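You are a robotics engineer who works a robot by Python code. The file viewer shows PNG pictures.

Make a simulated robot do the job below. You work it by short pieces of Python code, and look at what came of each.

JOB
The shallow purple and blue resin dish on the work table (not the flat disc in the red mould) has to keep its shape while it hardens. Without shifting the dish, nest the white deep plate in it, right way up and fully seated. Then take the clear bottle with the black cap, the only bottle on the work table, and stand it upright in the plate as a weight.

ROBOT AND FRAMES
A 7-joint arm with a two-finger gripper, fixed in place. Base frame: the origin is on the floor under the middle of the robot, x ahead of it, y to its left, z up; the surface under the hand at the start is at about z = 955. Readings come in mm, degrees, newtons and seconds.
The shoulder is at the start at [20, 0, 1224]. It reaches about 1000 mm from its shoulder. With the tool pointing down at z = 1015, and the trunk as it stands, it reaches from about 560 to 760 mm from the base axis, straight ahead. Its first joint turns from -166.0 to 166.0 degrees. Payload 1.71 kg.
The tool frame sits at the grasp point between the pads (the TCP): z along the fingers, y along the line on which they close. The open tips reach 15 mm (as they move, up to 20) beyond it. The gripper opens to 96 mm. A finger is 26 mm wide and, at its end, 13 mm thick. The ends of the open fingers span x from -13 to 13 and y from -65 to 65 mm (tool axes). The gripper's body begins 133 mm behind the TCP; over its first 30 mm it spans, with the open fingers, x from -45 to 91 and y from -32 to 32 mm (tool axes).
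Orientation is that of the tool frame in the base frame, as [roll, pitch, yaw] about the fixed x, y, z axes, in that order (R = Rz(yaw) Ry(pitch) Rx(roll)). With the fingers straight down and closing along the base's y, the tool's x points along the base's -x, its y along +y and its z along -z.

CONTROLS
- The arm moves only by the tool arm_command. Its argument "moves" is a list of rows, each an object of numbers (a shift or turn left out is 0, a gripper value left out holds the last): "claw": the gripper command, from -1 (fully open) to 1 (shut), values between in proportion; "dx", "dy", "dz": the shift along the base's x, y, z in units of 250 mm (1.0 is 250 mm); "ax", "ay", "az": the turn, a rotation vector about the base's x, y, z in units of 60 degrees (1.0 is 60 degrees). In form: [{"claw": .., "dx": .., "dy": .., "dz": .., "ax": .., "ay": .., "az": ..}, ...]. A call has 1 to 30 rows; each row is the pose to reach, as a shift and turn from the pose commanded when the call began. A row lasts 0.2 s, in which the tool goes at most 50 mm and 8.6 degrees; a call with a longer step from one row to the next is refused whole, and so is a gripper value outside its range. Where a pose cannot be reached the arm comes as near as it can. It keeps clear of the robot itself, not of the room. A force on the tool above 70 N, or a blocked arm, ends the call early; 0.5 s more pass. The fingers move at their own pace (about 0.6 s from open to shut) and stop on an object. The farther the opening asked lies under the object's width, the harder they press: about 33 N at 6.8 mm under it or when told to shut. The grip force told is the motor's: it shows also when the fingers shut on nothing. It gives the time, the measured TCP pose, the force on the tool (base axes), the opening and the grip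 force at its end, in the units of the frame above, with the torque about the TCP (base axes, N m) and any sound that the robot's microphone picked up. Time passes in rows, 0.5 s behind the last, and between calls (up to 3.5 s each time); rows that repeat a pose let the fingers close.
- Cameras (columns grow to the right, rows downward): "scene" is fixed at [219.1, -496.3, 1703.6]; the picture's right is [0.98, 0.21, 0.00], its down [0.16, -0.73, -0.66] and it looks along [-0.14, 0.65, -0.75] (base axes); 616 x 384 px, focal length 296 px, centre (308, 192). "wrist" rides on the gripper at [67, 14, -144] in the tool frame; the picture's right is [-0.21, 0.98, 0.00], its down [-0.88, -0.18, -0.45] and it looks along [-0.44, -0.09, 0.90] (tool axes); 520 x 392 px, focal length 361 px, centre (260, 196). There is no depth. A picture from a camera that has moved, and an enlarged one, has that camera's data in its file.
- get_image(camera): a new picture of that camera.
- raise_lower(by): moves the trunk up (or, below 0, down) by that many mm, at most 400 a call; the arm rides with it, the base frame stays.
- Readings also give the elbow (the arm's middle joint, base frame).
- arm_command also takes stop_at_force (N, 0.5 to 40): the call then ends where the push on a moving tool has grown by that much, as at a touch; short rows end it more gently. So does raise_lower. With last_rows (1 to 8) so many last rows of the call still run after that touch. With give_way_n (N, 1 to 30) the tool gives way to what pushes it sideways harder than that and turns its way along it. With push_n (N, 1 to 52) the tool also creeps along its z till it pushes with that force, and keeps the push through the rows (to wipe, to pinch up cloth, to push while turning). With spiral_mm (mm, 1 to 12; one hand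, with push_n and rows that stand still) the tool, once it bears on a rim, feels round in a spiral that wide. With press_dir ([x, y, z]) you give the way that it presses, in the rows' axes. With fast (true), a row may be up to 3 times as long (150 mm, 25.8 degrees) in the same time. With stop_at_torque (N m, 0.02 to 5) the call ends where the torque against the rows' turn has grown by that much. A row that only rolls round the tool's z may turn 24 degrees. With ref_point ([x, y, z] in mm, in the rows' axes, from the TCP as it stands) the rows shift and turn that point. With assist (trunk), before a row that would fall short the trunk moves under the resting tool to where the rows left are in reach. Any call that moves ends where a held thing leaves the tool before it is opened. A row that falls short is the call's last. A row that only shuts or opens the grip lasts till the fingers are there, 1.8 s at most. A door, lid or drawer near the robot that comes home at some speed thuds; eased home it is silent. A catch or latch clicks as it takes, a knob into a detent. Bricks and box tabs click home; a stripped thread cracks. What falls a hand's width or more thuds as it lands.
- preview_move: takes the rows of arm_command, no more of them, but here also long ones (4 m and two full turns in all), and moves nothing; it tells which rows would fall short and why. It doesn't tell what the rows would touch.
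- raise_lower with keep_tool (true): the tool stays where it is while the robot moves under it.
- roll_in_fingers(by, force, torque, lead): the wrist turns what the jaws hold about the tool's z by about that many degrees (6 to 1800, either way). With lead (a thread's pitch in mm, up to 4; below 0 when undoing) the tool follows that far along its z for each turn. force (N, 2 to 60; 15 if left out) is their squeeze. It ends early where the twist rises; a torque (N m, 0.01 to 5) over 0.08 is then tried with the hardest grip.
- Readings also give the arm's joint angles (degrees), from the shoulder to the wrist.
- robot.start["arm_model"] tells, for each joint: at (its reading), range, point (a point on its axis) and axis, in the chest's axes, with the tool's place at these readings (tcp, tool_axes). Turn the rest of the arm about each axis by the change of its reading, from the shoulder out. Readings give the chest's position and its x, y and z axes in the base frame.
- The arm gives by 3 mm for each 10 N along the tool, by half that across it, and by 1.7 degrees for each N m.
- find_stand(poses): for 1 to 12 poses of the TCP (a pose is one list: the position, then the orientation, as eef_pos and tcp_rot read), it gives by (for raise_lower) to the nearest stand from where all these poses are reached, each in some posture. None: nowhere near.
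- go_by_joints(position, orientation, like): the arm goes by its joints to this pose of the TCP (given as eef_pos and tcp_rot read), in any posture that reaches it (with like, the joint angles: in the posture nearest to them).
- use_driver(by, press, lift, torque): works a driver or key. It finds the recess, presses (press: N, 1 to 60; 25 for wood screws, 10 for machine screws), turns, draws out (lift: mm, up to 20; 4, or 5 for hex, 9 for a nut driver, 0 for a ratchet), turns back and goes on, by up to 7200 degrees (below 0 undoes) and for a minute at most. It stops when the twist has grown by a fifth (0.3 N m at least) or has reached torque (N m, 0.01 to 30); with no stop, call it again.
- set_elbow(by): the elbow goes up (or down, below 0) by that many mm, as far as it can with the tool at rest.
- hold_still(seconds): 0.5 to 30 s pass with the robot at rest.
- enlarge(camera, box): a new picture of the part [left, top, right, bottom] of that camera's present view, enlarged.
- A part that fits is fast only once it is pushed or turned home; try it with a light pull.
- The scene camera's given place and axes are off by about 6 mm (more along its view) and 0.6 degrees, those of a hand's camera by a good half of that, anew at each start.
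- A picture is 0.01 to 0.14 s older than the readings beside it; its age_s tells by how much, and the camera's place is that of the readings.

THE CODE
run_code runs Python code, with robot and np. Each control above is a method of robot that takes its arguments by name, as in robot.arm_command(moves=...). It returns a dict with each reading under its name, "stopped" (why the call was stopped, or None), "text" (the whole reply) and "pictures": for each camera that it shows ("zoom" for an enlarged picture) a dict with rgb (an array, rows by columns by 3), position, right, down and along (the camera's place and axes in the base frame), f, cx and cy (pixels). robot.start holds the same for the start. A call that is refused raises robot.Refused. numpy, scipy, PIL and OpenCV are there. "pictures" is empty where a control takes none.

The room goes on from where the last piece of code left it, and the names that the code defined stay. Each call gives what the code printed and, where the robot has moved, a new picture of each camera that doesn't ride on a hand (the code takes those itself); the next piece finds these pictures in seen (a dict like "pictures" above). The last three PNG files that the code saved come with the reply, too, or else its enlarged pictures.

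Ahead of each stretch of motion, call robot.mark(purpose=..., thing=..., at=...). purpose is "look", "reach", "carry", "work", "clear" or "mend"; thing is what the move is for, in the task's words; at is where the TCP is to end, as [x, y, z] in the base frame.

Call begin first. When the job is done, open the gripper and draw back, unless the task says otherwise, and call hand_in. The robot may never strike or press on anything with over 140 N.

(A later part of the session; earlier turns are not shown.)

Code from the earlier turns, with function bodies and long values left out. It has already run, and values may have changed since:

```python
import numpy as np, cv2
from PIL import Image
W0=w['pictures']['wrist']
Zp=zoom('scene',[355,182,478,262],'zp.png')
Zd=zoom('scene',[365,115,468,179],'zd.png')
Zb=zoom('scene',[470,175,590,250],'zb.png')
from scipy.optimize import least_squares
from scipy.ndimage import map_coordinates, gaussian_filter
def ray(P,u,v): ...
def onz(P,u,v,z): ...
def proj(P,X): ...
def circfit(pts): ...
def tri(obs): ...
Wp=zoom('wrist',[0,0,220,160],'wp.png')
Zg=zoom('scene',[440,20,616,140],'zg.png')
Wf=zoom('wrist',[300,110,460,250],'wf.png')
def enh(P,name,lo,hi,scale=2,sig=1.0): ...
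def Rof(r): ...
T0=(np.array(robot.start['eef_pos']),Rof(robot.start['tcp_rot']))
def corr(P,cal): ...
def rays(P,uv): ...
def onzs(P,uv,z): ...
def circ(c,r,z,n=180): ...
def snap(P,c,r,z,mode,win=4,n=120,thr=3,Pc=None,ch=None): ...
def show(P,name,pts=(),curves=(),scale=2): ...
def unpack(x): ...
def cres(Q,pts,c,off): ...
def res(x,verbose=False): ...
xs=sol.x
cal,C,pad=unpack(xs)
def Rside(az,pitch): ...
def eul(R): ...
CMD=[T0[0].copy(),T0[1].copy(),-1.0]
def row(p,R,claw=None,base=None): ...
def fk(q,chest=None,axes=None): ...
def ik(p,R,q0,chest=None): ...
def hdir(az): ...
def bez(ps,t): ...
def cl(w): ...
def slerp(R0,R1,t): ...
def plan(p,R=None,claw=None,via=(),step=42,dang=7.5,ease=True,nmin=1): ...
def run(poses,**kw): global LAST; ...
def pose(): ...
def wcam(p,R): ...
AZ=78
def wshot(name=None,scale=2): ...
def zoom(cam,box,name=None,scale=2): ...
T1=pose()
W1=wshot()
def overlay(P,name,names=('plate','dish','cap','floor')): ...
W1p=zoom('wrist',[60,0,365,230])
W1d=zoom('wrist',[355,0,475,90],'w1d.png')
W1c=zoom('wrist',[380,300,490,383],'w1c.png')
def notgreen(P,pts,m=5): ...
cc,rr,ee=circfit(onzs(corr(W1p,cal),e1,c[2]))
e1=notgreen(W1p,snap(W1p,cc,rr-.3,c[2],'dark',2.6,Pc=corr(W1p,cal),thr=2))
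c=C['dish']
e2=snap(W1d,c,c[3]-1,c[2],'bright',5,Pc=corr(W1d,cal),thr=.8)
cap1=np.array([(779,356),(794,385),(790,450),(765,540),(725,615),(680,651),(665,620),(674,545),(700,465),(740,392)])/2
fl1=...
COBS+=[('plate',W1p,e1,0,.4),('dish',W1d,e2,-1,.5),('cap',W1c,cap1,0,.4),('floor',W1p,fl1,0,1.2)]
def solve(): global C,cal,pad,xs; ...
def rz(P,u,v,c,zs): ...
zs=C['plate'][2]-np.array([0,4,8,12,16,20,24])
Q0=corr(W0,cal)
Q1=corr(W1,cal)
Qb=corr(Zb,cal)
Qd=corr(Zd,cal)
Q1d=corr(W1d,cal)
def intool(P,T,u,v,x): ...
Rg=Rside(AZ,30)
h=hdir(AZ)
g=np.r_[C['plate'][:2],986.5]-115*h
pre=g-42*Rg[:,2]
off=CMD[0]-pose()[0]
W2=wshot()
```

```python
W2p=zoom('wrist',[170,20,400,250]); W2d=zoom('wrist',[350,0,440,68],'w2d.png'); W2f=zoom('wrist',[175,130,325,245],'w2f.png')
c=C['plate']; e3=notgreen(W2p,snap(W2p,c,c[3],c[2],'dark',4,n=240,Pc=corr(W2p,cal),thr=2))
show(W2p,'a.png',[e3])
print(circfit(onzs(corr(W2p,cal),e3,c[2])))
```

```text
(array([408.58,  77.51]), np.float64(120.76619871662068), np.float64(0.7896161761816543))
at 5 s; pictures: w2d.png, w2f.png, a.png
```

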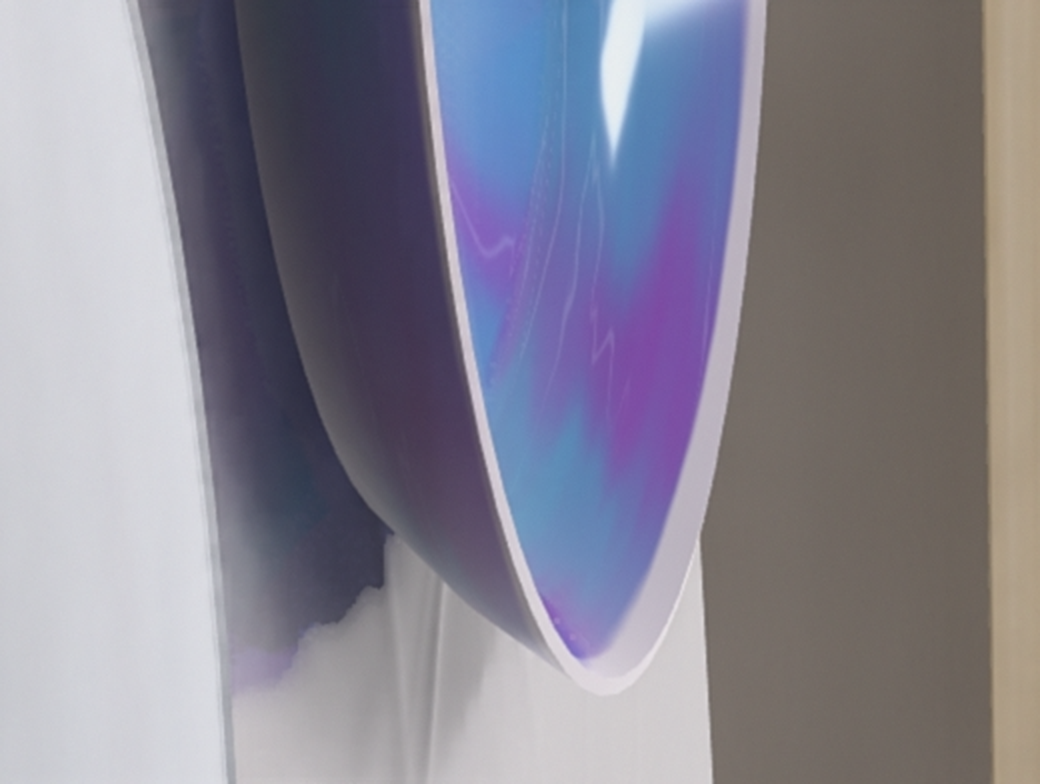

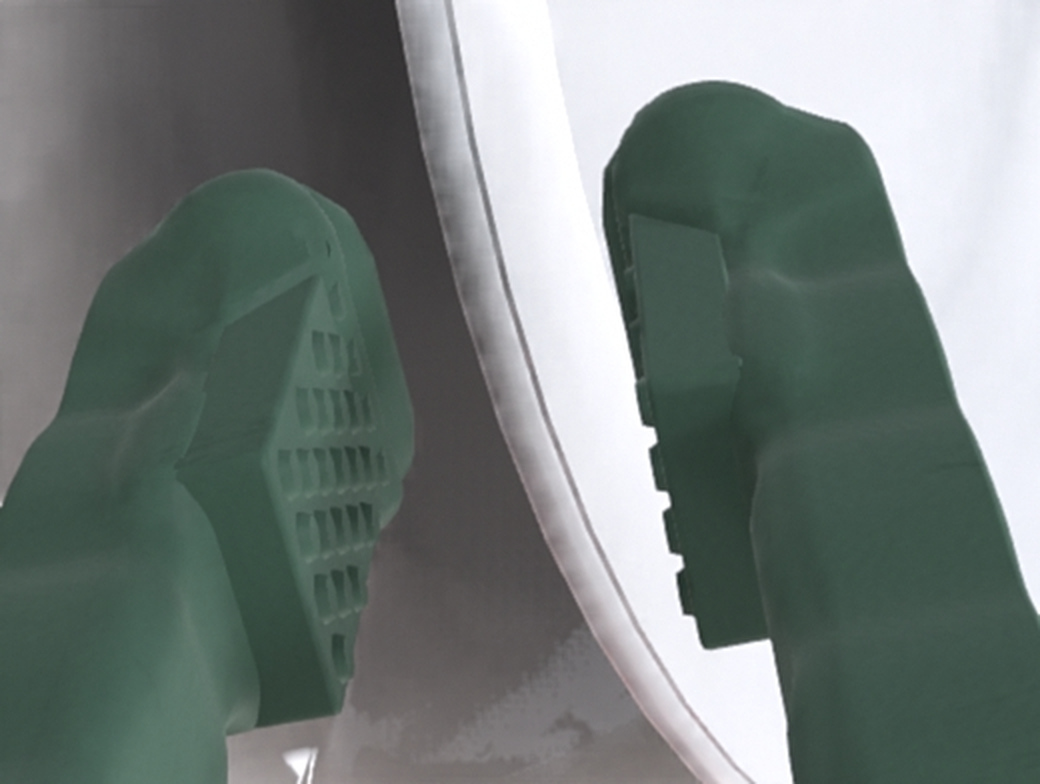

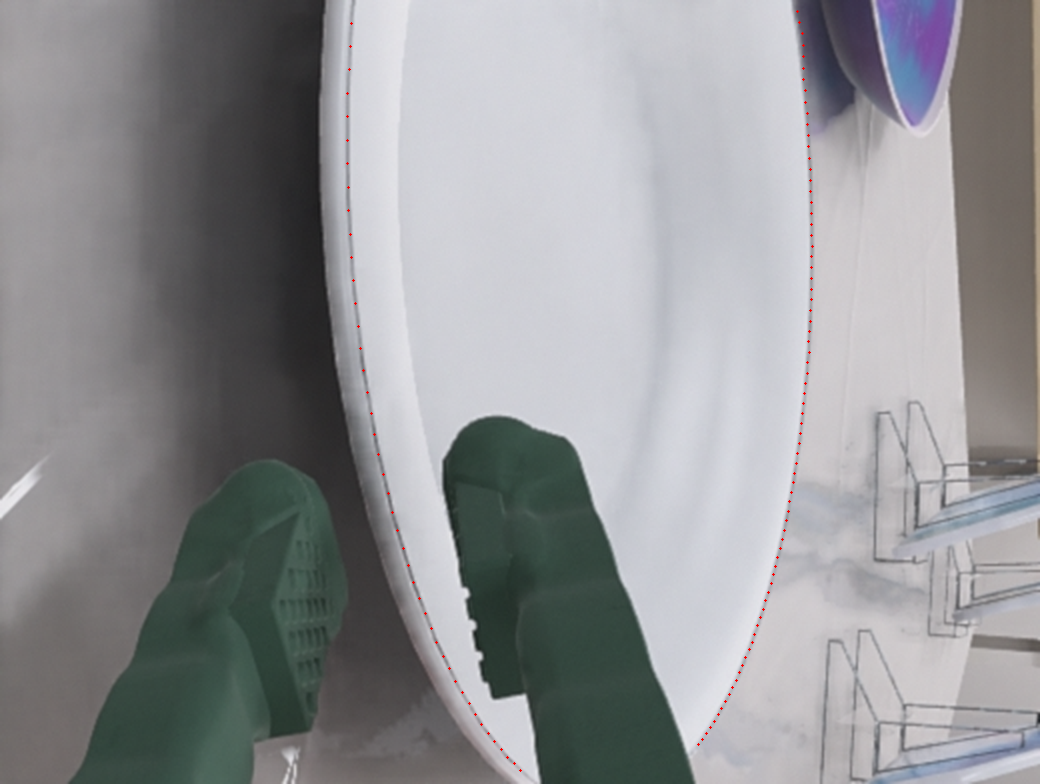

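```python
c=C['dish']; e4=snap(W2d,c,c[3]-1,c[2],'bright',7,n=160,Pc=corr(W2d,cal),thr=1.5)
COBS+=[('plate',W2p,e3,0,.5),('dish',W2d,e4,-1,.6)]
solve()
import matplotlib; matplotlib.use('Agg')
import matplotlib.pyplot as plt
def rzcurve(P,u,v,c):
    Q=corr(P,cal); zs=np.linspace(1000,945,120); d=ray(Q,u/2,v/2); X=Q['position']+np.outer((zs-Q['position'][2])/d[2],d)
    return np.linalg.norm(X[:,:2]-c[:2],axis=1),zs
fig,ax=plt.subplots(2,1,figsize=(11,13))
for P,uv in [(W2p,(408,5)),(W2p,(400,120)),(W2p,(401,250)),(W2p,(413,380)),(W2p,(437,510)),(W2f,(547,3)),(W2f,(571,150)),(W2f,(603,270))]:
    ax[0].plot(*rzcurve(P,*uv,C['plate']),'r',lw=.6)
for P,uv in [(W2p,(320,120)),(W2p,(330,330)),(W2p,(390,590)),(W2p,(470,735)),(W2f,(397,3)),(W2f,(460,300)),(W2f,(600,640)),(W1p,(78,200)),(W1p,(170,530)),(Wp,(500,506)),(Wp,(968,20)),(Wp,(100,358))]:
    ax[0].plot(*rzcurve(P,*uv,C['plate']),'b',lw=.6)
for P,uv in [(W2p,(660,250)),(W1p,(745,270)),(W1p,(262,230)),(Wp,(500,277)),(W2p,(708,400)),(W2p,(742,400)),(W1p,(808,270)),(W1p,(862,270)),(Wp,(500,400)),(Wp,(500,455))]:
    ax[0].plot(*rzcurve(P,*uv,C['plate']),'g',lw=.6)
ax[0].plot(C['plate'][3],C['plate'][2],'ko')
for P,uv in [(W2d,(237,5)),(W2d,(262,200)),(W2d,(300,370)),(W2d,(345,470)),(W2d,(390,527)),(W2d,(440,578)),(W2d,(490,618)),(W2d,(535,648)),(W1d,(168,5)),(W1d,(215,215)),(W1d,(290,365)),(W1d,(350,442)),(Zd,(600,605)),(Zd,(480,575))]:
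    ax[1].plot(*rzcurve(P,*uv,C['dish']),'b',lw=.6)
ax[1].plot(C['dish'][3],C['dish'][2],'ko')
for a in ax: a.set_xlim(60,135);a.set_ylim(948,1000);a.set_aspect('equal');a.grid()
plt.tight_layout();plt.savefig('prof.png',dpi=85)
print('dish floor marks',tri([(corr(Zd,cal),795/2,371/2),(corr(W1d,cal),587/2,203/2),(corr(W2d,cal),514/2,241/2)]),tri([(corr(Zd,cal),786/2,405/2),(corr(W1d,cal),540/2,211/2),(corr(W2d,cal),492/2,251/2)]),tri([(corr(Zd,cal),862/2,337/2),(corr(W1d,cal),671/2,284/2),(corr(W2d,cal),611/2,335/2)]))
```

```text
{'scene': array([ 3.65, -4.17, 15.73, -0.71, -0.42, -0.43]), 'wrist': array([ 6.14, -1.32,  4.3 , -0.17,  0.3 , -0.33])} {'plate': array([410.8 ,  79.  , 989.97, 122.19]), 'dish': array([413.88, 433.  , 982.68, 110.96]), 'cap': array([ 683.78,   99.88, 1157.43,   15.58]), 'floor': array([410.8 ,  79.  , 959.49,  77.01])} [  8.53  40.88 -21.18  47.72   4.16]
plate scene 112 -0.05 0.48
plate wrist 46 -0.06 0.16
dish scene 118 0.02 0.5
dish wrist 29 0.04 0.21
cap scene 10 0.38 0.55
cap wrist 11 -0.2 0.49
floor scene 17 -0.6 1.38
floor wrist 9 -1.33 0.82
plate wrist 62 0.18 0.14
dish wrist 50 0.17 0.4
cap wrist 10 0.16 0.52
floor wrist 13 0.83 0.61
plate wrist 122 -0.16 0.25
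dish wrist 65 -0.37 0.55
pad wrist [-0.5   0.24]
pad wrist [-0.38 -0.07]
pad wrist [-0.04 -0.29]
pad wrist [-0.19 -0.04]
pad wrist [-0.01 -0.24]
pad wrist [-0.16 -0.44]
pad scene [0.59 0.35]
pad scene [0.3  0.36]
pad scene [ 0.15 -0.23]
pad scene [-0.03 -0.14]
[1.03 1.04 3.02 0.05 0.08 0.07 0.27 0.69 1.38 0.06 0.04 0.07 0.49 0.61 0.5  0.26 0.77 0.39 0.41 0.27 0.57 0.45 0.9  0.19 0.83 0.37 0.26 0.37 1.21
 0.57 1.27]
Traceback (most recent call last):
  File "code17", line 5, in <module>
    import matplotlib; matplotlib.use('Agg')
    ^^^^^^^^^^^^^^^^^
ModuleNotFoundError: No module named 'matplotlib'
at 5 s; pictures: none, as the robot has not moved
```

```python
class Plot:
    def __init__(s,x0,x1,z0,z1,k=13):
        s.x0,s.z1,s.k=x0,z1,k; s.im=np.full((int((z1-z0)*k),int((x1-x0)*k),3),255,np.uint8)
        for x in range(int(np.ceil(x0/5))*5,int(x1),5):
            s.line([x,x],[z0,z1],(225,225,225))
            if x%10==0: cv2.putText(s.im,str(x),(int((x-x0)*k),12),0,.4,(0,0,0))
        for z in range(int(np.ceil(z0/5))*5,int(z1),5):
            s.line([x0,x1],[z,z],(225,225,225)); cv2.putText(s.im,str(z),(0,int((z1-z)*k)),0,.4,(0,0,0))
    def line(s,x,z,c,w=1):
        p=np.c_[(np.array(x)-s.x0)*s.k,(s.z1-np.array(z))*s.k]; cv2.polylines(s.im,[(np.clip(p,-2e4,2e4)*16).astype(np.int32)],False,c,w,cv2.LINE_AA,4)
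    def dot(s,x,z): cv2.circle(s.im,(int((x-s.x0)*s.k),int((s.z1-z)*s.k)),4,(0,0,0),-1)
    def save(s,n): Image.fromarray(s.im).save(n)
def rzcurve(P,u,v,c):
    Q=corr(P,cal); zs=np.linspace(1000,945,120); d=ray(Q,u/2,v/2); X=Q['position']+np.outer((zs-Q['position'][2])/d[2],d)
    return np.linalg.norm(X[:,:2]-c[:2],axis=1),zs
A=Plot(60,135,948,1000);B=Plot(60,135,948,1000)
for P,uv in [(W2p,(408,5)),(W2p,(400,120)),(W2p,(401,250)),(W2p,(413,380)),(W2p,(437,510)),(W2f,(547,3)),(W2f,(571,150)),(W2f,(603,270))]:
    A.line(*rzcurve(P,*uv,C['plate']),(255,0,0))
for P,uv in [(W2p,(320,120)),(W2p,(330,330)),(W2p,(390,590)),(W2p,(470,735)),(W2f,(397,3)),(W2f,(460,300)),(W2f,(600,640)),(W1p,(78,200)),(W1p,(170,530)),(Wp,(500,506)),(Wp,(968,20)),(Wp,(100,358))]:
    A.line(*rzcurve(P,*uv,C['plate']),(0,0,255))
for P,uv in [(W2p,(660,250)),(W1p,(745,270)),(W1p,(262,230)),(Wp,(500,277)),(W2p,(708,400)),(W2p,(742,400)),(W1p,(808,270)),(W1p,(862,270)),(Wp,(500,400)),(Wp,(500,455))]:
    A.line(*rzcurve(P,*uv,C['plate']),(0,170,0))
A.dot(C['plate'][3],C['plate'][2])
for P,uv in [(W2d,(237,5)),(W2d,(262,200)),(W2d,(300,370)),(W2d,(345,470)),(W2d,(390,527)),(W2d,(440,578)),(W2d,(490,618)),(W2d,(535,648)),(W1d,(168,5)),(W1d,(215,215)),(W1d,(290,365)),(W1d,(350,442)),(Zd,(600,605)),(Zd,(480,575))]:
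    B.line(*rzcurve(P,*uv,C['dish']),(0,0,255))
B.dot(C['dish'][3],C['dish'][2])
for o in [[(Zd,795,371),(W1d,587,203),(W2d,514,241)],[(Zd,786,405),(W1d,540,211),(W2d,492,251)],[(Zd,862,337),(W1d,671,284),(W2d,611,335)]]:
    X,e=tri([(corr(P,cal),u/2,v/2) for P,u,v in o]); rr=np.linalg.norm(X[:2]-C['dish'][:2]); print(X,rr,np.round(e,1)); B.dot(rr,X[2])
A.save('pa.png');B.save('pb.png')
```

```text
[481.96 469.44 958.38] 77.21755516747623 [0.3 0.5 0.3]
[477.57 450.63 959.42] 66.08382500620735 [0.6 0.4 0.8]
[499.58 478.28 968.47] 96.92387286749883 [0.3 0.5 0.4]
at 5 s; pictures: pa.png, pb.png
```

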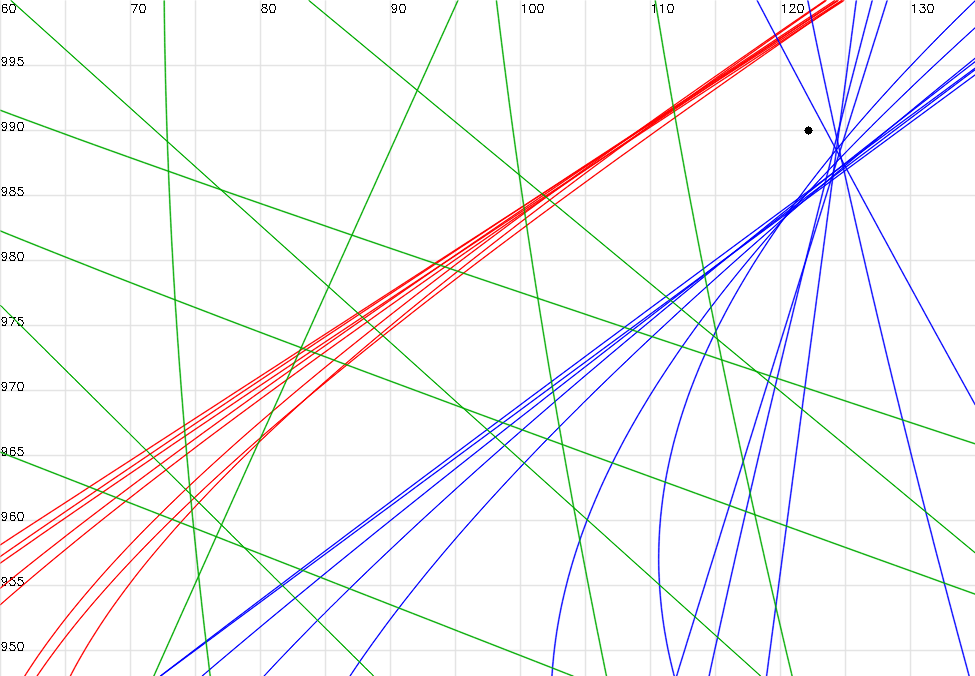

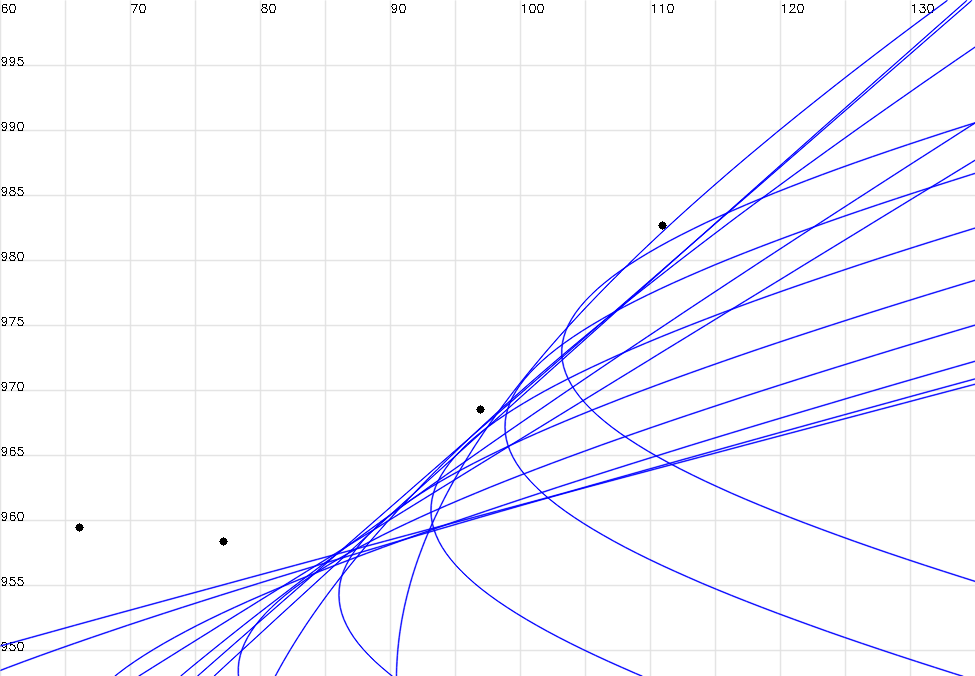

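```python
Q=corr(Zg,cal); o=T0[1].T@(Q['position']-T0[0])
for uv in [(899,205),(838,308),(880,172),(790,305),(432,211),(430,152),(520,110),(508,200),(612,180),(882,160),(668,50),(968,45)]:
    d=T0[1].T@ray(Q,uv[0]/2,uv[1]/2); print(uv,[(o+d*(y-o[1])/d[1]).round(0).tolist() for y in (-25,0)])
for az in [74,72,70]:
    R=Rside(az,17); gg=np.r_[C['plate'][:2],986.3]-114.5*hdir(az)
    print(az,gg,[(gg-35*R[:,2]+R@np.array(v)).round(0).tolist() for v in [(-45,-32,-133),(-60,-25,-150),(-60,-25,-190),(0,-50,-200)]],[(gg+R@np.array(v)).round(0).tolist() for v in [(-45,-32,-133),(-60,-25,-150),(-60,-25,-190),(0,-50,-200)]])
    R2=Rside(86,18); d=np.r_[C['dish'][:2],1003]-114.5*hdir(86)
    print(robot.preview_move(moves=[row(gg-35*R[:,2],R),row(gg,R),row(gg+[0,0,70],R),row(d+[0,0,55],R2),row(d,R2),row(d-50*hdir(86)-[0,0,10],R2)])['text'])
```

```text
(899, 205) [[-37.0, -25.0, -167.0], [-50.0, 0.0, -157.0]]
(838, 308) [[-38.0, -25.0, -134.0], [-52.0, 0.0, -124.0]]
(880, 172) [[-26.0, -25.0, -176.0], [-39.0, 0.0, -166.0]]
(790, 305) [[-25.0, -25.0, -134.0], [-37.0, 0.0, -123.0]]
(432, 211) [[91.0, -25.0, -152.0], [83.0, 0.0, -142.0]]
(430, 152) [[100.0, -25.0, -170.0], [92.0, 0.0, -160.0]]
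(520, 110) [[80.0, -25.0, -184.0], [71.0, 0.0, -175.0]]
(508, 200) [[71.0, -25.0, -158.0], [62.0, 0.0, -148.0]]
(612, 180) [[45.0, -25.0, -166.0], [35.0, 0.0, -157.0]]
(882, 160) [[-25.0, -25.0, -179.0], [-37.0, 0.0, -170.0]]
(668, 50) [[48.0, -25.0, -204.0], [38.0, 0.0, -196.0]]
(968, 45) [[-28.0, -25.0, -212.0], [-41.0, 0.0, -204.0]]
74 [379.23 -31.07 986.3 ] [[376.0, -207.0, 1005.0], [386.0, -225.0, 1016.0], [376.0, -261.0, 1028.0], [313.0, -261.0, 1007.0]] [[385.0, -175.0, 995.0], [395.0, -193.0, 1006.0], [385.0, -229.0, 1018.0], [322.0, -229.0, 997.0]]
every row is in reach
72 [375.41 -29.9  986.3 ] [[366.0, -205.0, 1005.0], [376.0, -224.0, 1016.0], [364.0, -260.0, 1028.0], [301.0, -258.0, 1007.0]] [[376.0, -174.0, 995.0], [386.0, -192.0, 1006.0], [374.0, -228.0, 1018.0], [312.0, -226.0, 997.0]]
every row is in reach
70 [371.63 -28.6  986.3 ] [[356.0, -204.0, 1005.0], [365.0, -222.0, 1016.0], [352.0, -258.0, 1028.0], [290.0, -254.0, 1007.0]] [[367.0, -172.0, 995.0], [376.0, -191.0, 1006.0], [363.0, -227.0, 1018.0], [301.0, -222.0, 997.0]]
every row is in reach
at 5 s; pictures: scene
```

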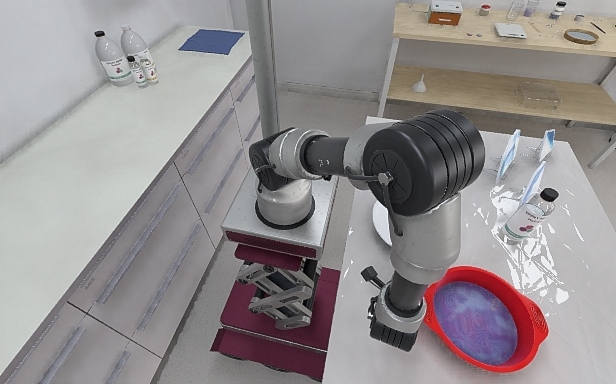

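```python
AZ=74; h=hdir(AZ); Rg=Rside(AZ,17); g=np.r_[C['plate'][:2],986.3]-114.5*h
off=CMD[0]-pose()[0]
robot.mark(purpose='reach',thing='white deep plate',at=[float(v) for v in g])
pre=g-34*Rg[:,2]+[0,0,-1]
r=run(plan(pre+off,Rg,dang=6,nmin=3))
print('err',pose()[0]-pre)
if not r['stopped'] and np.linalg.norm(pose()[0]-pre)<3:
    off=CMD[0]-pose()[0]
    r=run(plan(g+off,Rg,step=12,ease=False),stop_at_force=3)
print(g)
T3=pose(); W3=wshot(); overlay(W3,'w3.png',('plate','dish')); W3f=zoom('wrist',[175,130,325,245],'w3f.png')
```

```text
time: 6.3
eef_pos: [371.1, -62.6, 996.2]
tcp_rot: [107.3, -0.3, 164.0]
contact_force: [1.1, -0.2, 0.1]
moment: [-0.01, 0.01, 0.0]
gripper_width: 16.1
grip_force: 0.1
joint angles: [46.8, 56.7, -1.7, 122.9, 58.6, 74.5, -91.0]
elbow: [263.3, -262.9, 1417.6]
joints allow a turn about the tool's z of: [270.0, -190.0]
trunk travel left (down, up): [-304.0, 82.0]
chest position: [20.1, 0.3, 1224.7]
chest axes: [[0.9999, 0.0, -0.0166], [0.0, 1.0, 0.0], [0.0166, 0.0, 0.9999]]
aim [373.5 -60.3 995.5] [107.   0. 164.] stopped None
err [ 0.83 -0.28  0.96]
time: 8.0
eef_pos: [378.9, -29.4, 986.4]
tcp_rot: [107.2, -0.3, 164.0]
contact_force: [-0.4, 0.0, 0.1]
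moment: [0.01, -0.02, 0.02]
gripper_width: 16.1
grip_force: 0.1
joint angles: [44.8, 57.9, 0.7, 125.3, 62.6, 71.0, -93.2]
elbow: [277.3, -252.4, 1405.2]
joints allow a turn about the tool's z of: [270.0, -190.0]
trunk travel left (down, up): [-304.0, 82.0]
chest position: [20.3, 0.4, 1224.7]
chest axes: [[0.9999, 0.0, -0.0168], [0.0, 1.0, -0.0001], [0.0168, 0.0001, 0.9999]]
aim [381.7 -28.8 985.6] [107.   0. 164.] stopped None
[379.23 -31.07 986.3 ]
at 8 s; pictures: scene, w3.png, w3f.png
```

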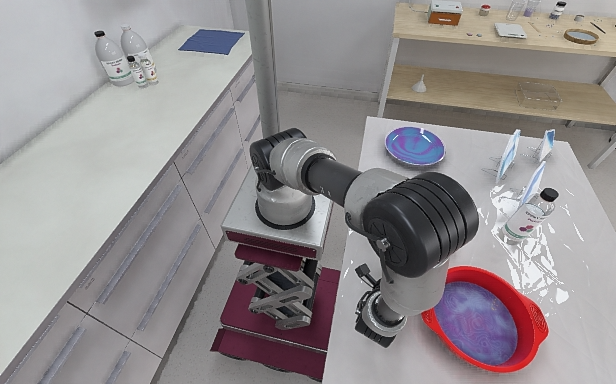

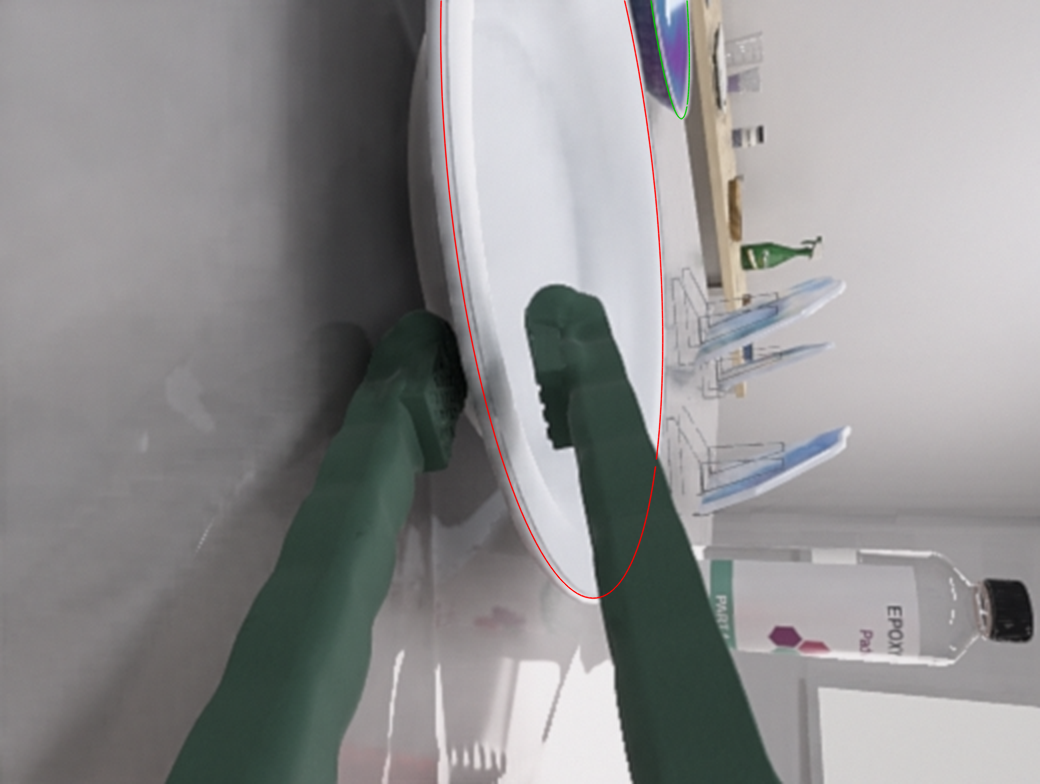

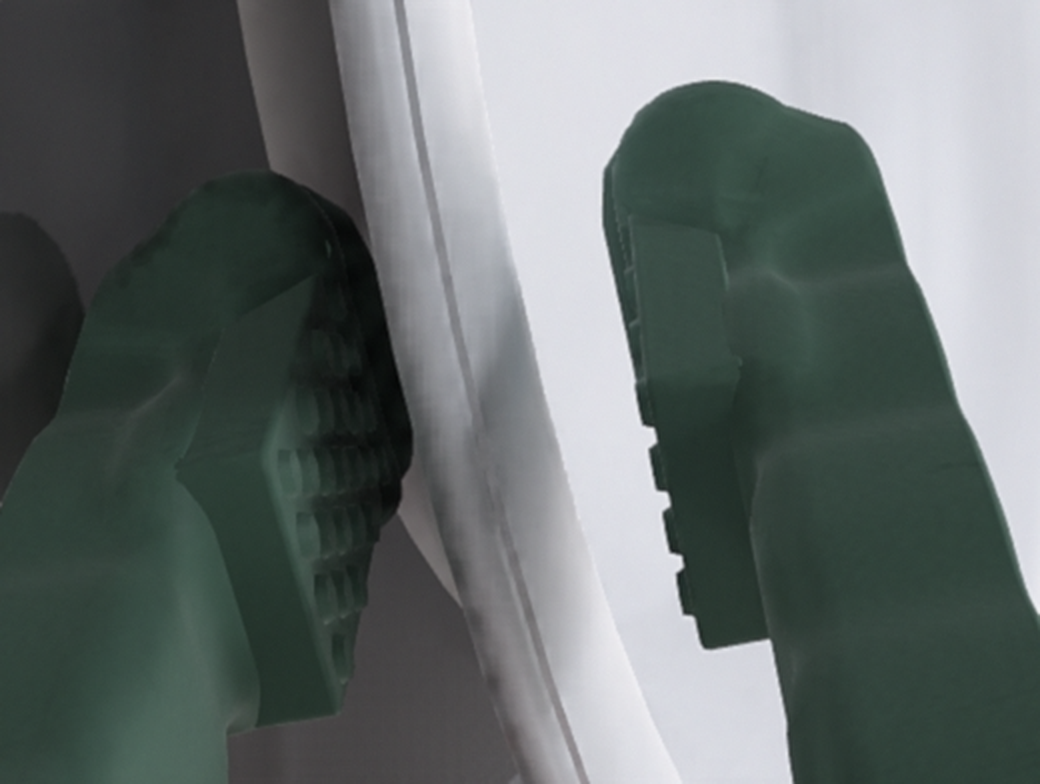

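```python
W3p=zoom('wrist',[100,0,500,305]); W3b=zoom('wrist',[340,235,520,370],'w3b.png')
r=run([(CMD[0].copy(),CMD[1],1.0)]*2)
T4=pose(); W4=wshot(); overlay(W4,'w4.png',('plate','dish')); W4f=zoom('wrist',[175,130,325,245],'w4f.png')
```

```text
time: 8.8
eef_pos: [378.9, -29.9, 986.2]
tcp_rot: [107.2, -0.3, 164.0]
contact_force: [-1.3, 0.4, -0.6]
mean force: [0.1, -0.1, 0.01]
moment: [-0.09, 0.04, -0.01]
gripper_width: 4.0
grip_force: 30.9
joint angles: [44.9, 57.9, 0.8, 125.3, 62.7, 70.9, -93.5]
elbow: [276.5, -254.0, 1404.8]
joints allow a turn about the tool's z of: [270.0, -190.0]
trunk travel left (down, up): [-304.0, 82.0]
chest position: [20.2, 0.3, 1224.7]
chest axes: [[0.9999, 0.0, -0.0167], [0.0, 1.0, 0.0], [0.0167, 0.0, 0.9999]]
aim [381.7 -28.8 985.6] [107.   0. 164.] stopped None
at 9 s; pictures: scene, w3b.png, w4.png, w4f.png
```

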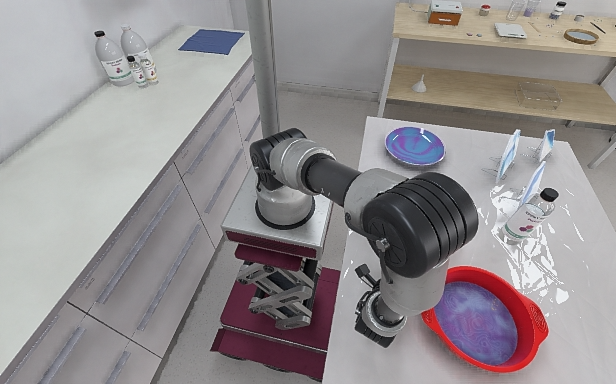

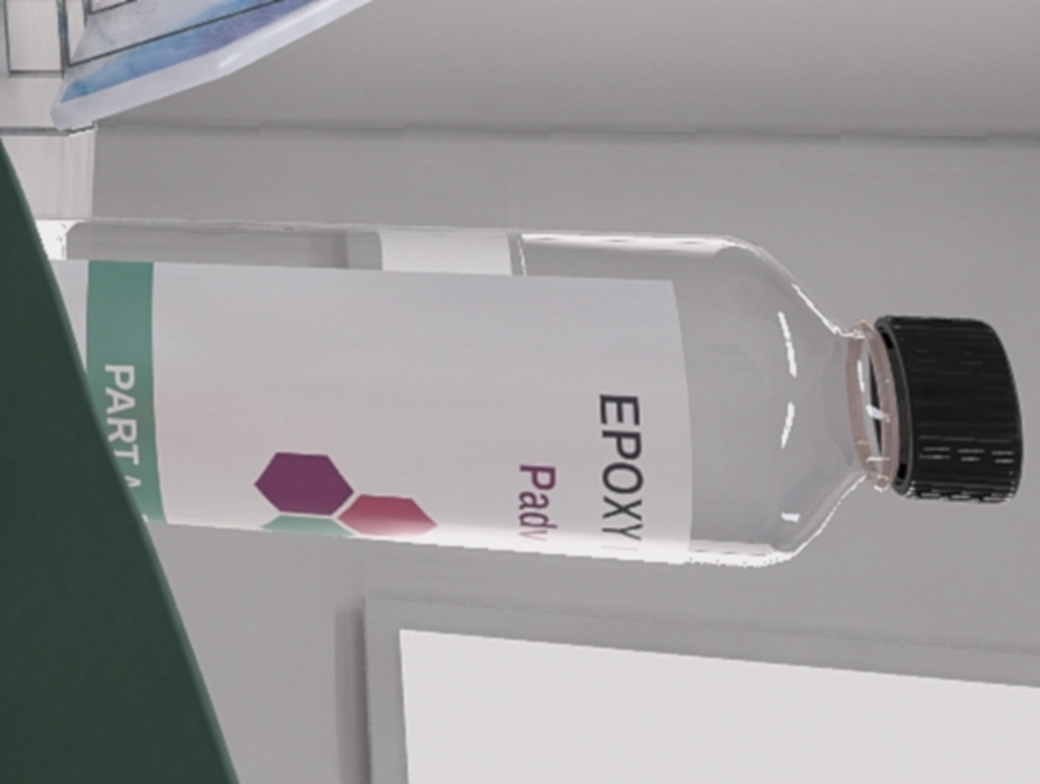

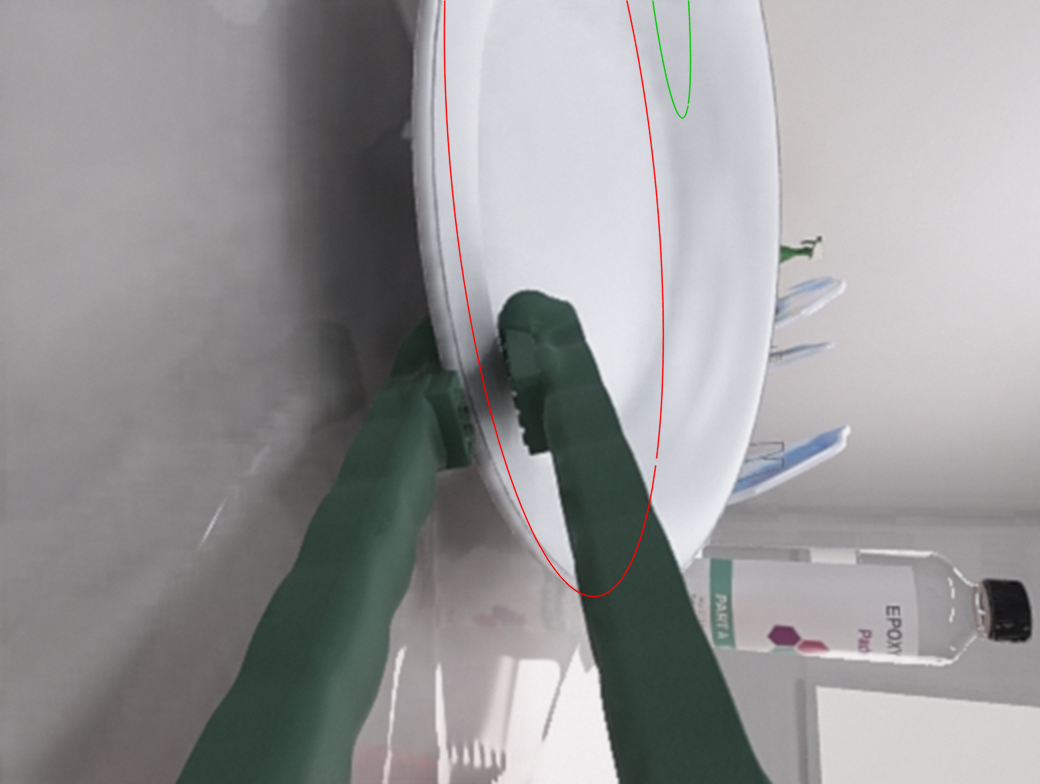

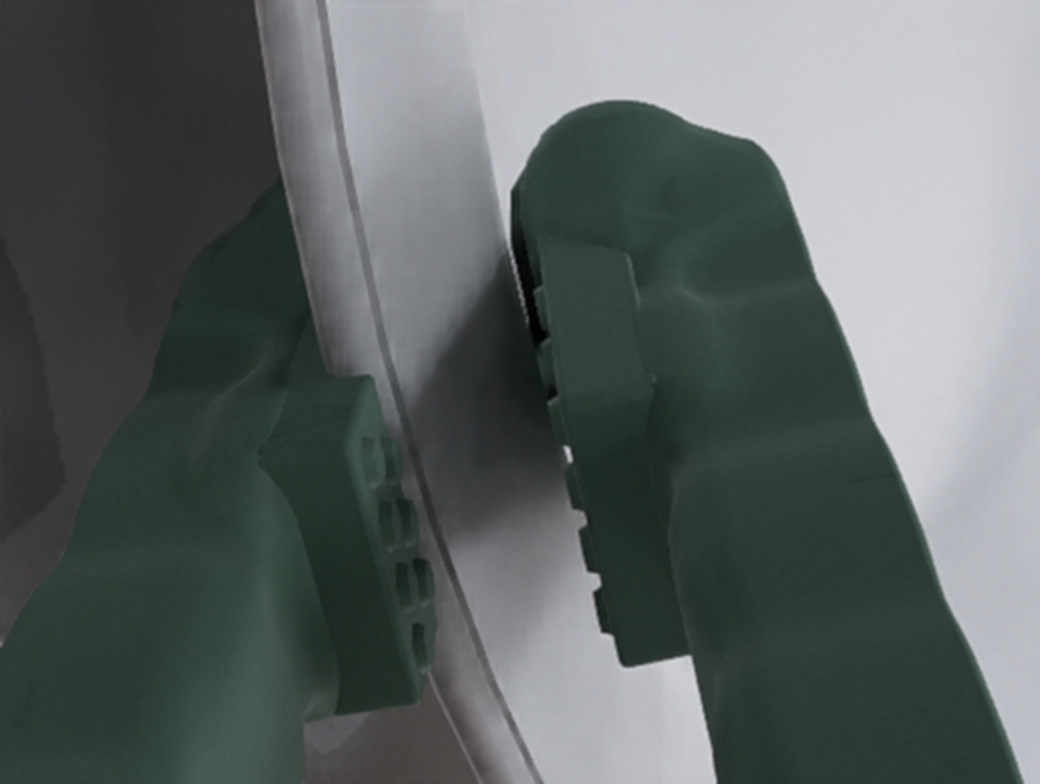

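```python
RP=C['plate'][3]
def circ3(c,n,r,N=180,dz=0):
    n=np.array(n)/np.linalg.norm(n); a=np.cross([0,1,0],n); a/=np.linalg.norm(a); b=np.cross(n,a)
    t=np.linspace(0,2*np.pi,N,endpoint=False); return c+dz*n+r*(np.outer(np.cos(t),a)+np.outer(np.sin(t),b))
def nrm(x): 
    n=np.array([x[3],x[4],1.]); return n/np.linalg.norm(n)
def res3(Q,pts,c,n,r):
    d=rays(Q,pts); X=Q['position']+d*(((c-Q['position'])@n)/(d@n))[:,None]
    v=X-c; rr=np.linalg.norm(v,axis=1); rad=v/rr[:,None]; tg=np.cross(n,rad); m=np.cross(d,tg); m/=np.linalg.norm(m,axis=1)[:,None]
    return (rr-r)*np.abs((m*rad).sum(1))
def fit3(obs,x0,r=None):
    r=r or RP
    f=lambda x:np.concatenate([res3(corr(P,cal),p,x[:3],nrm(x),r) for P,p in obs])/.3
    s=least_squares(f,x0,loss='soft_l1',x_scale=[1,1,1,.01,.01]); return s.x,np.std(s.fun)*.3
def snap3(P,x,win=4,N=200,thr=2,mode='dark',r=None):
    r=r or RP
    Pc=corr(P,cal); g=gaussian_filter(P['rgb'].astype(float).mean(2),0.6)
    a=proj(Pc,circ3(x[:3],nrm(x),r,N)); tg=np.roll(a,-1,0)-np.roll(a,1,0); nn=np.c_[tg[:,1],-tg[:,0]]; nn/=np.linalg.norm(nn,axis=1)[:,None]
    s=np.arange(-win,win+.01,.2); out=[]; H,W_=g.shape
    for p,m in zip(a,nn):
        q=p+np.outer(s,m)
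        if q[:,0].min()<1 or q[:,1].min()<1 or q[:,0].max()>W_-1 or q[:,1].max()>H-1: continue
        v=map_coordinates(g,[q[:,1]-.5,q[:,0]-.5],order=3,prefilter=False); e=np.gradient(np.gradient(v,s),s)*(1 if mode=='dark' else -1)
        i=np.argmax(e[2:-2])+2
        if e[i]>thr and 2<i<len(s)-3: out.append(q[i])
    return notgreen(P,np.array(out))
W4p=zoom('wrist',[100,0,500,305])
m=np.array([(438,10),(433,120),(438,240),(460,360),(490,470),(545,555),(695,550),(740,465),(770,340),(780,200),(772,70),(762,5)])/2
x4,e=fit3([(W4,m)],np.r_[410,77,1015,-.05,-.2]); print(x4,e)
e5=snap3(W4p,x4); x4,e=fit3([(W4p,e5)],x4); print(x4,e,np.degrees(np.arccos(nrm(x4)[2])))
def inhand(x,T): return T[1].T@(x[:3]-T[0]),T[1].T@nrm(x)
cT,nT=inhand(x4,T4); print(cT,nT,np.degrees(np.arctan2(-nT[2],nT[1])),np.degrees(np.arcsin(nT[0])))
rim=circ3(x4[:3],nrm(x4),RP,720); rt=(rim-T4[0])@T4[1]; print('near rim in tool',rt[np.argmin(rt[:,2])])
print('foot low',circ3(x4[:3],nrm(x4),72,dz=-36)[:,2].min())
show(W4p,'a.png',[e5],[proj(corr(W4p,cal),circ3(x4[:3],nrm(x4),75,dz=-29))])
A=Plot(60,135,948,1000)
for uv in [(424,40),(412,110),(409,190),(415,260),(425,305),(467,415),(480,440)]: A.line(*rzcurve(W3,*uv,C['plate']),(0,0,255))
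for uv in [(473,20),(472,120),(482,220),(505,330),(530,440),(560,505)]: A.line(*rzcurve(W3,*uv,C['plate']),(255,0,0))
for uv in [(470,5),(510,260),(570,480),(680,780)]: A.line(*rzcurve(W3f,*uv,C['plate']),(255,0,0))
for uv in [(330,5),(365,230),(465,610),(520,775)]: A.line(*rzcurve(W3f,*uv,C['plate']),(0,0,255))
for uv in [(399,5),(440,240),(520,590),(580,775)]: A.line(*rzcurve(W3f,*uv,C['plate']),(0,0,0))
for P,uv in [(W2p,(400,120)),(W2p,(437,510))]: A.line(*rzcurve(P,*uv,C['plate']),(255,0,200))
A.dot(C['plate'][3],C['plate'][2]);A.save('pa.png')
```

```text
[ 407.83   76.39 1016.24   -0.09   -0.25] 0.2556396395279092
[ 407.5    76.19 1016.64   -0.1    -0.24] 0.19695881013837685 14.60330195048927
[ 1.91 61.55 95.95] [ 0.04  0.85 -0.53] 31.706384368789287 2.009624903735589
near rim in tool [-1.23 -2.55 -8.02]
foot low 963.6477930947065
at 9 s; pictures: a.png, pa.png
```

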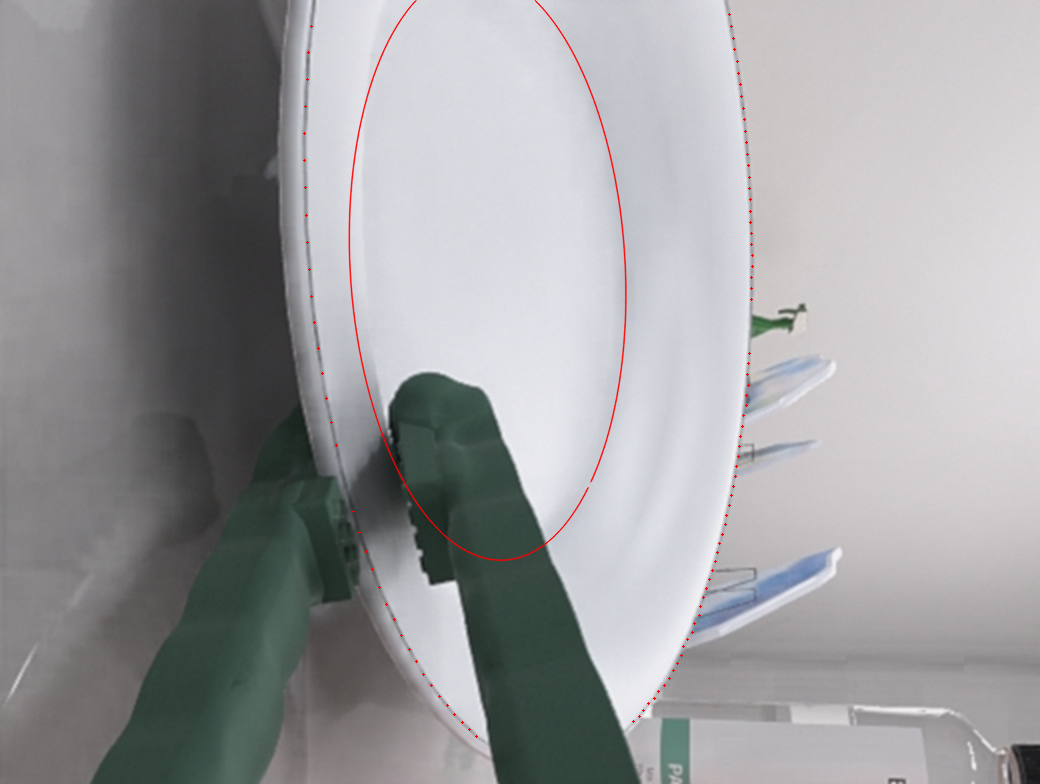

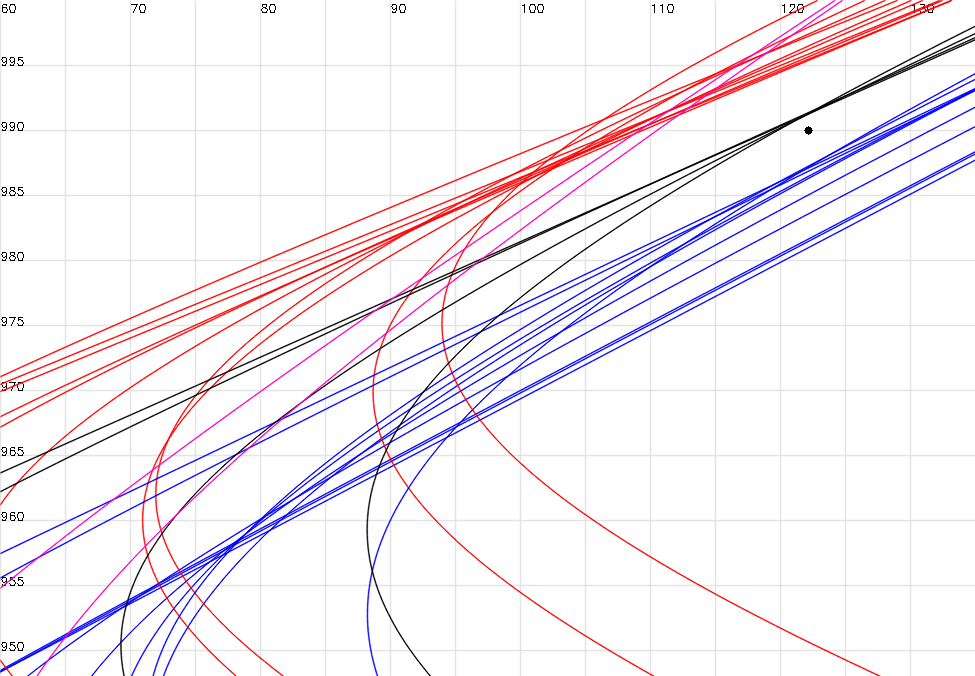

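```python
def frame(n,z):
    n=n/np.linalg.norm(n); f=z-n*(z@n); f/=np.linalg.norm(f); return np.stack([f,np.cross(n,f),n],1)
def place_pose(cT,nT,az,tau,shift=1.5,footz=960):
    h=hdir(az); t=np.radians(tau); n=np.array([0,0,np.cos(t)])+h*np.sin(t)
    R=frame(n,h)@frame(nT,np.array([0,0,1.])).T
    bottom=np.r_[C['dish'][:2],footz+72*np.sin(t)]+shift*h
    c=bottom+36*n
    return c-R@cT,R
AZ2=84
pf,Rf=place_pose(cT,nT,AZ2,5.5); print(pf,eul(Rf))
ph=pf+[0,0,28]
off=CMD[0]-pose()[0]
path=plan(ph+off,Rf,via=[CMD[0]+[0,0,110],ph+off+[-5,-110,60]],step=36)
print(len(path),[ (q[0].round(0).tolist(), round(circ3(q[0]+q[1]@cT,q[1]@nT,72,dz=-36)[:,2].min())) for q in path])
pv=robot.preview_move(moves=[row(*q) for q in path])['text']; print(pv)
if pv.startswith('every'):
    robot.mark(purpose='carry',thing='white deep plate',at=[float(v) for v in pf])
    r=run(path)
    T5=pose(); W5=wshot(); overlay(W5,'w5.png',('dish',)); S5=zoom('scene',[355,105,478,185],'s5.png')
```

```text
[ 401.89  324.95 1011.67] [127.21  -1.88 172.57]
14 [([382.0, -28.0, 997.0], 974), ([382.0, -19.0, 1020.0], 996), ([384.0, 4.0, 1044.0], 1019), ([386.0, 33.0, 1059.0], 1033), ([388.0, 64.0, 1069.0], 1041), ([391.0, 97.0, 1075.0], 1045), ([393.0, 130.0, 1078.0], 1047), ([395.0, 163.0, 1078.0], 1045), ([397.0, 196.0, 1075.0], 1042), ([399.0, 229.0, 1071.0], 1035), ([401.0, 261.0, 1064.0], 1023), ([403.0, 293.0, 1054.0], 1008), ([404.0, 316.0, 1044.0], 994), ([405.0, 326.0, 1039.0], 987)]
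every row is in reach
time: 12.0
eef_pos: [402.3, 323.2, 1038.8]
tcp_rot: [127.7, -1.8, 172.7]
contact_force: [0.1, 0.0, -1.8]
moment: [-0.13, -0.01, 0.02]
gripper_width: 4.0
grip_force: 30.2
joint angles: [-2.3, 38.0, 20.6, 134.3, 110.4, 37.3, -83.4]
elbow: [295.2, 27.1, 1518.3]
joints allow a turn about the tool's z of: [320.0, -100.0]
trunk travel left (down, up): [-304.0, 82.0]
chest position: [20.5, -0.5, 1224.0]
chest axes: [[0.9999, 0.0, -0.0167], [0.0, 1.0, -0.0001], [0.0167, 0.0001, 0.9999]]
aim [ 404.7  326.1 1039.1] [127.2  -1.9 172.6] stopped None
at 12 s; pictures: scene, w5.png, s5.png
```

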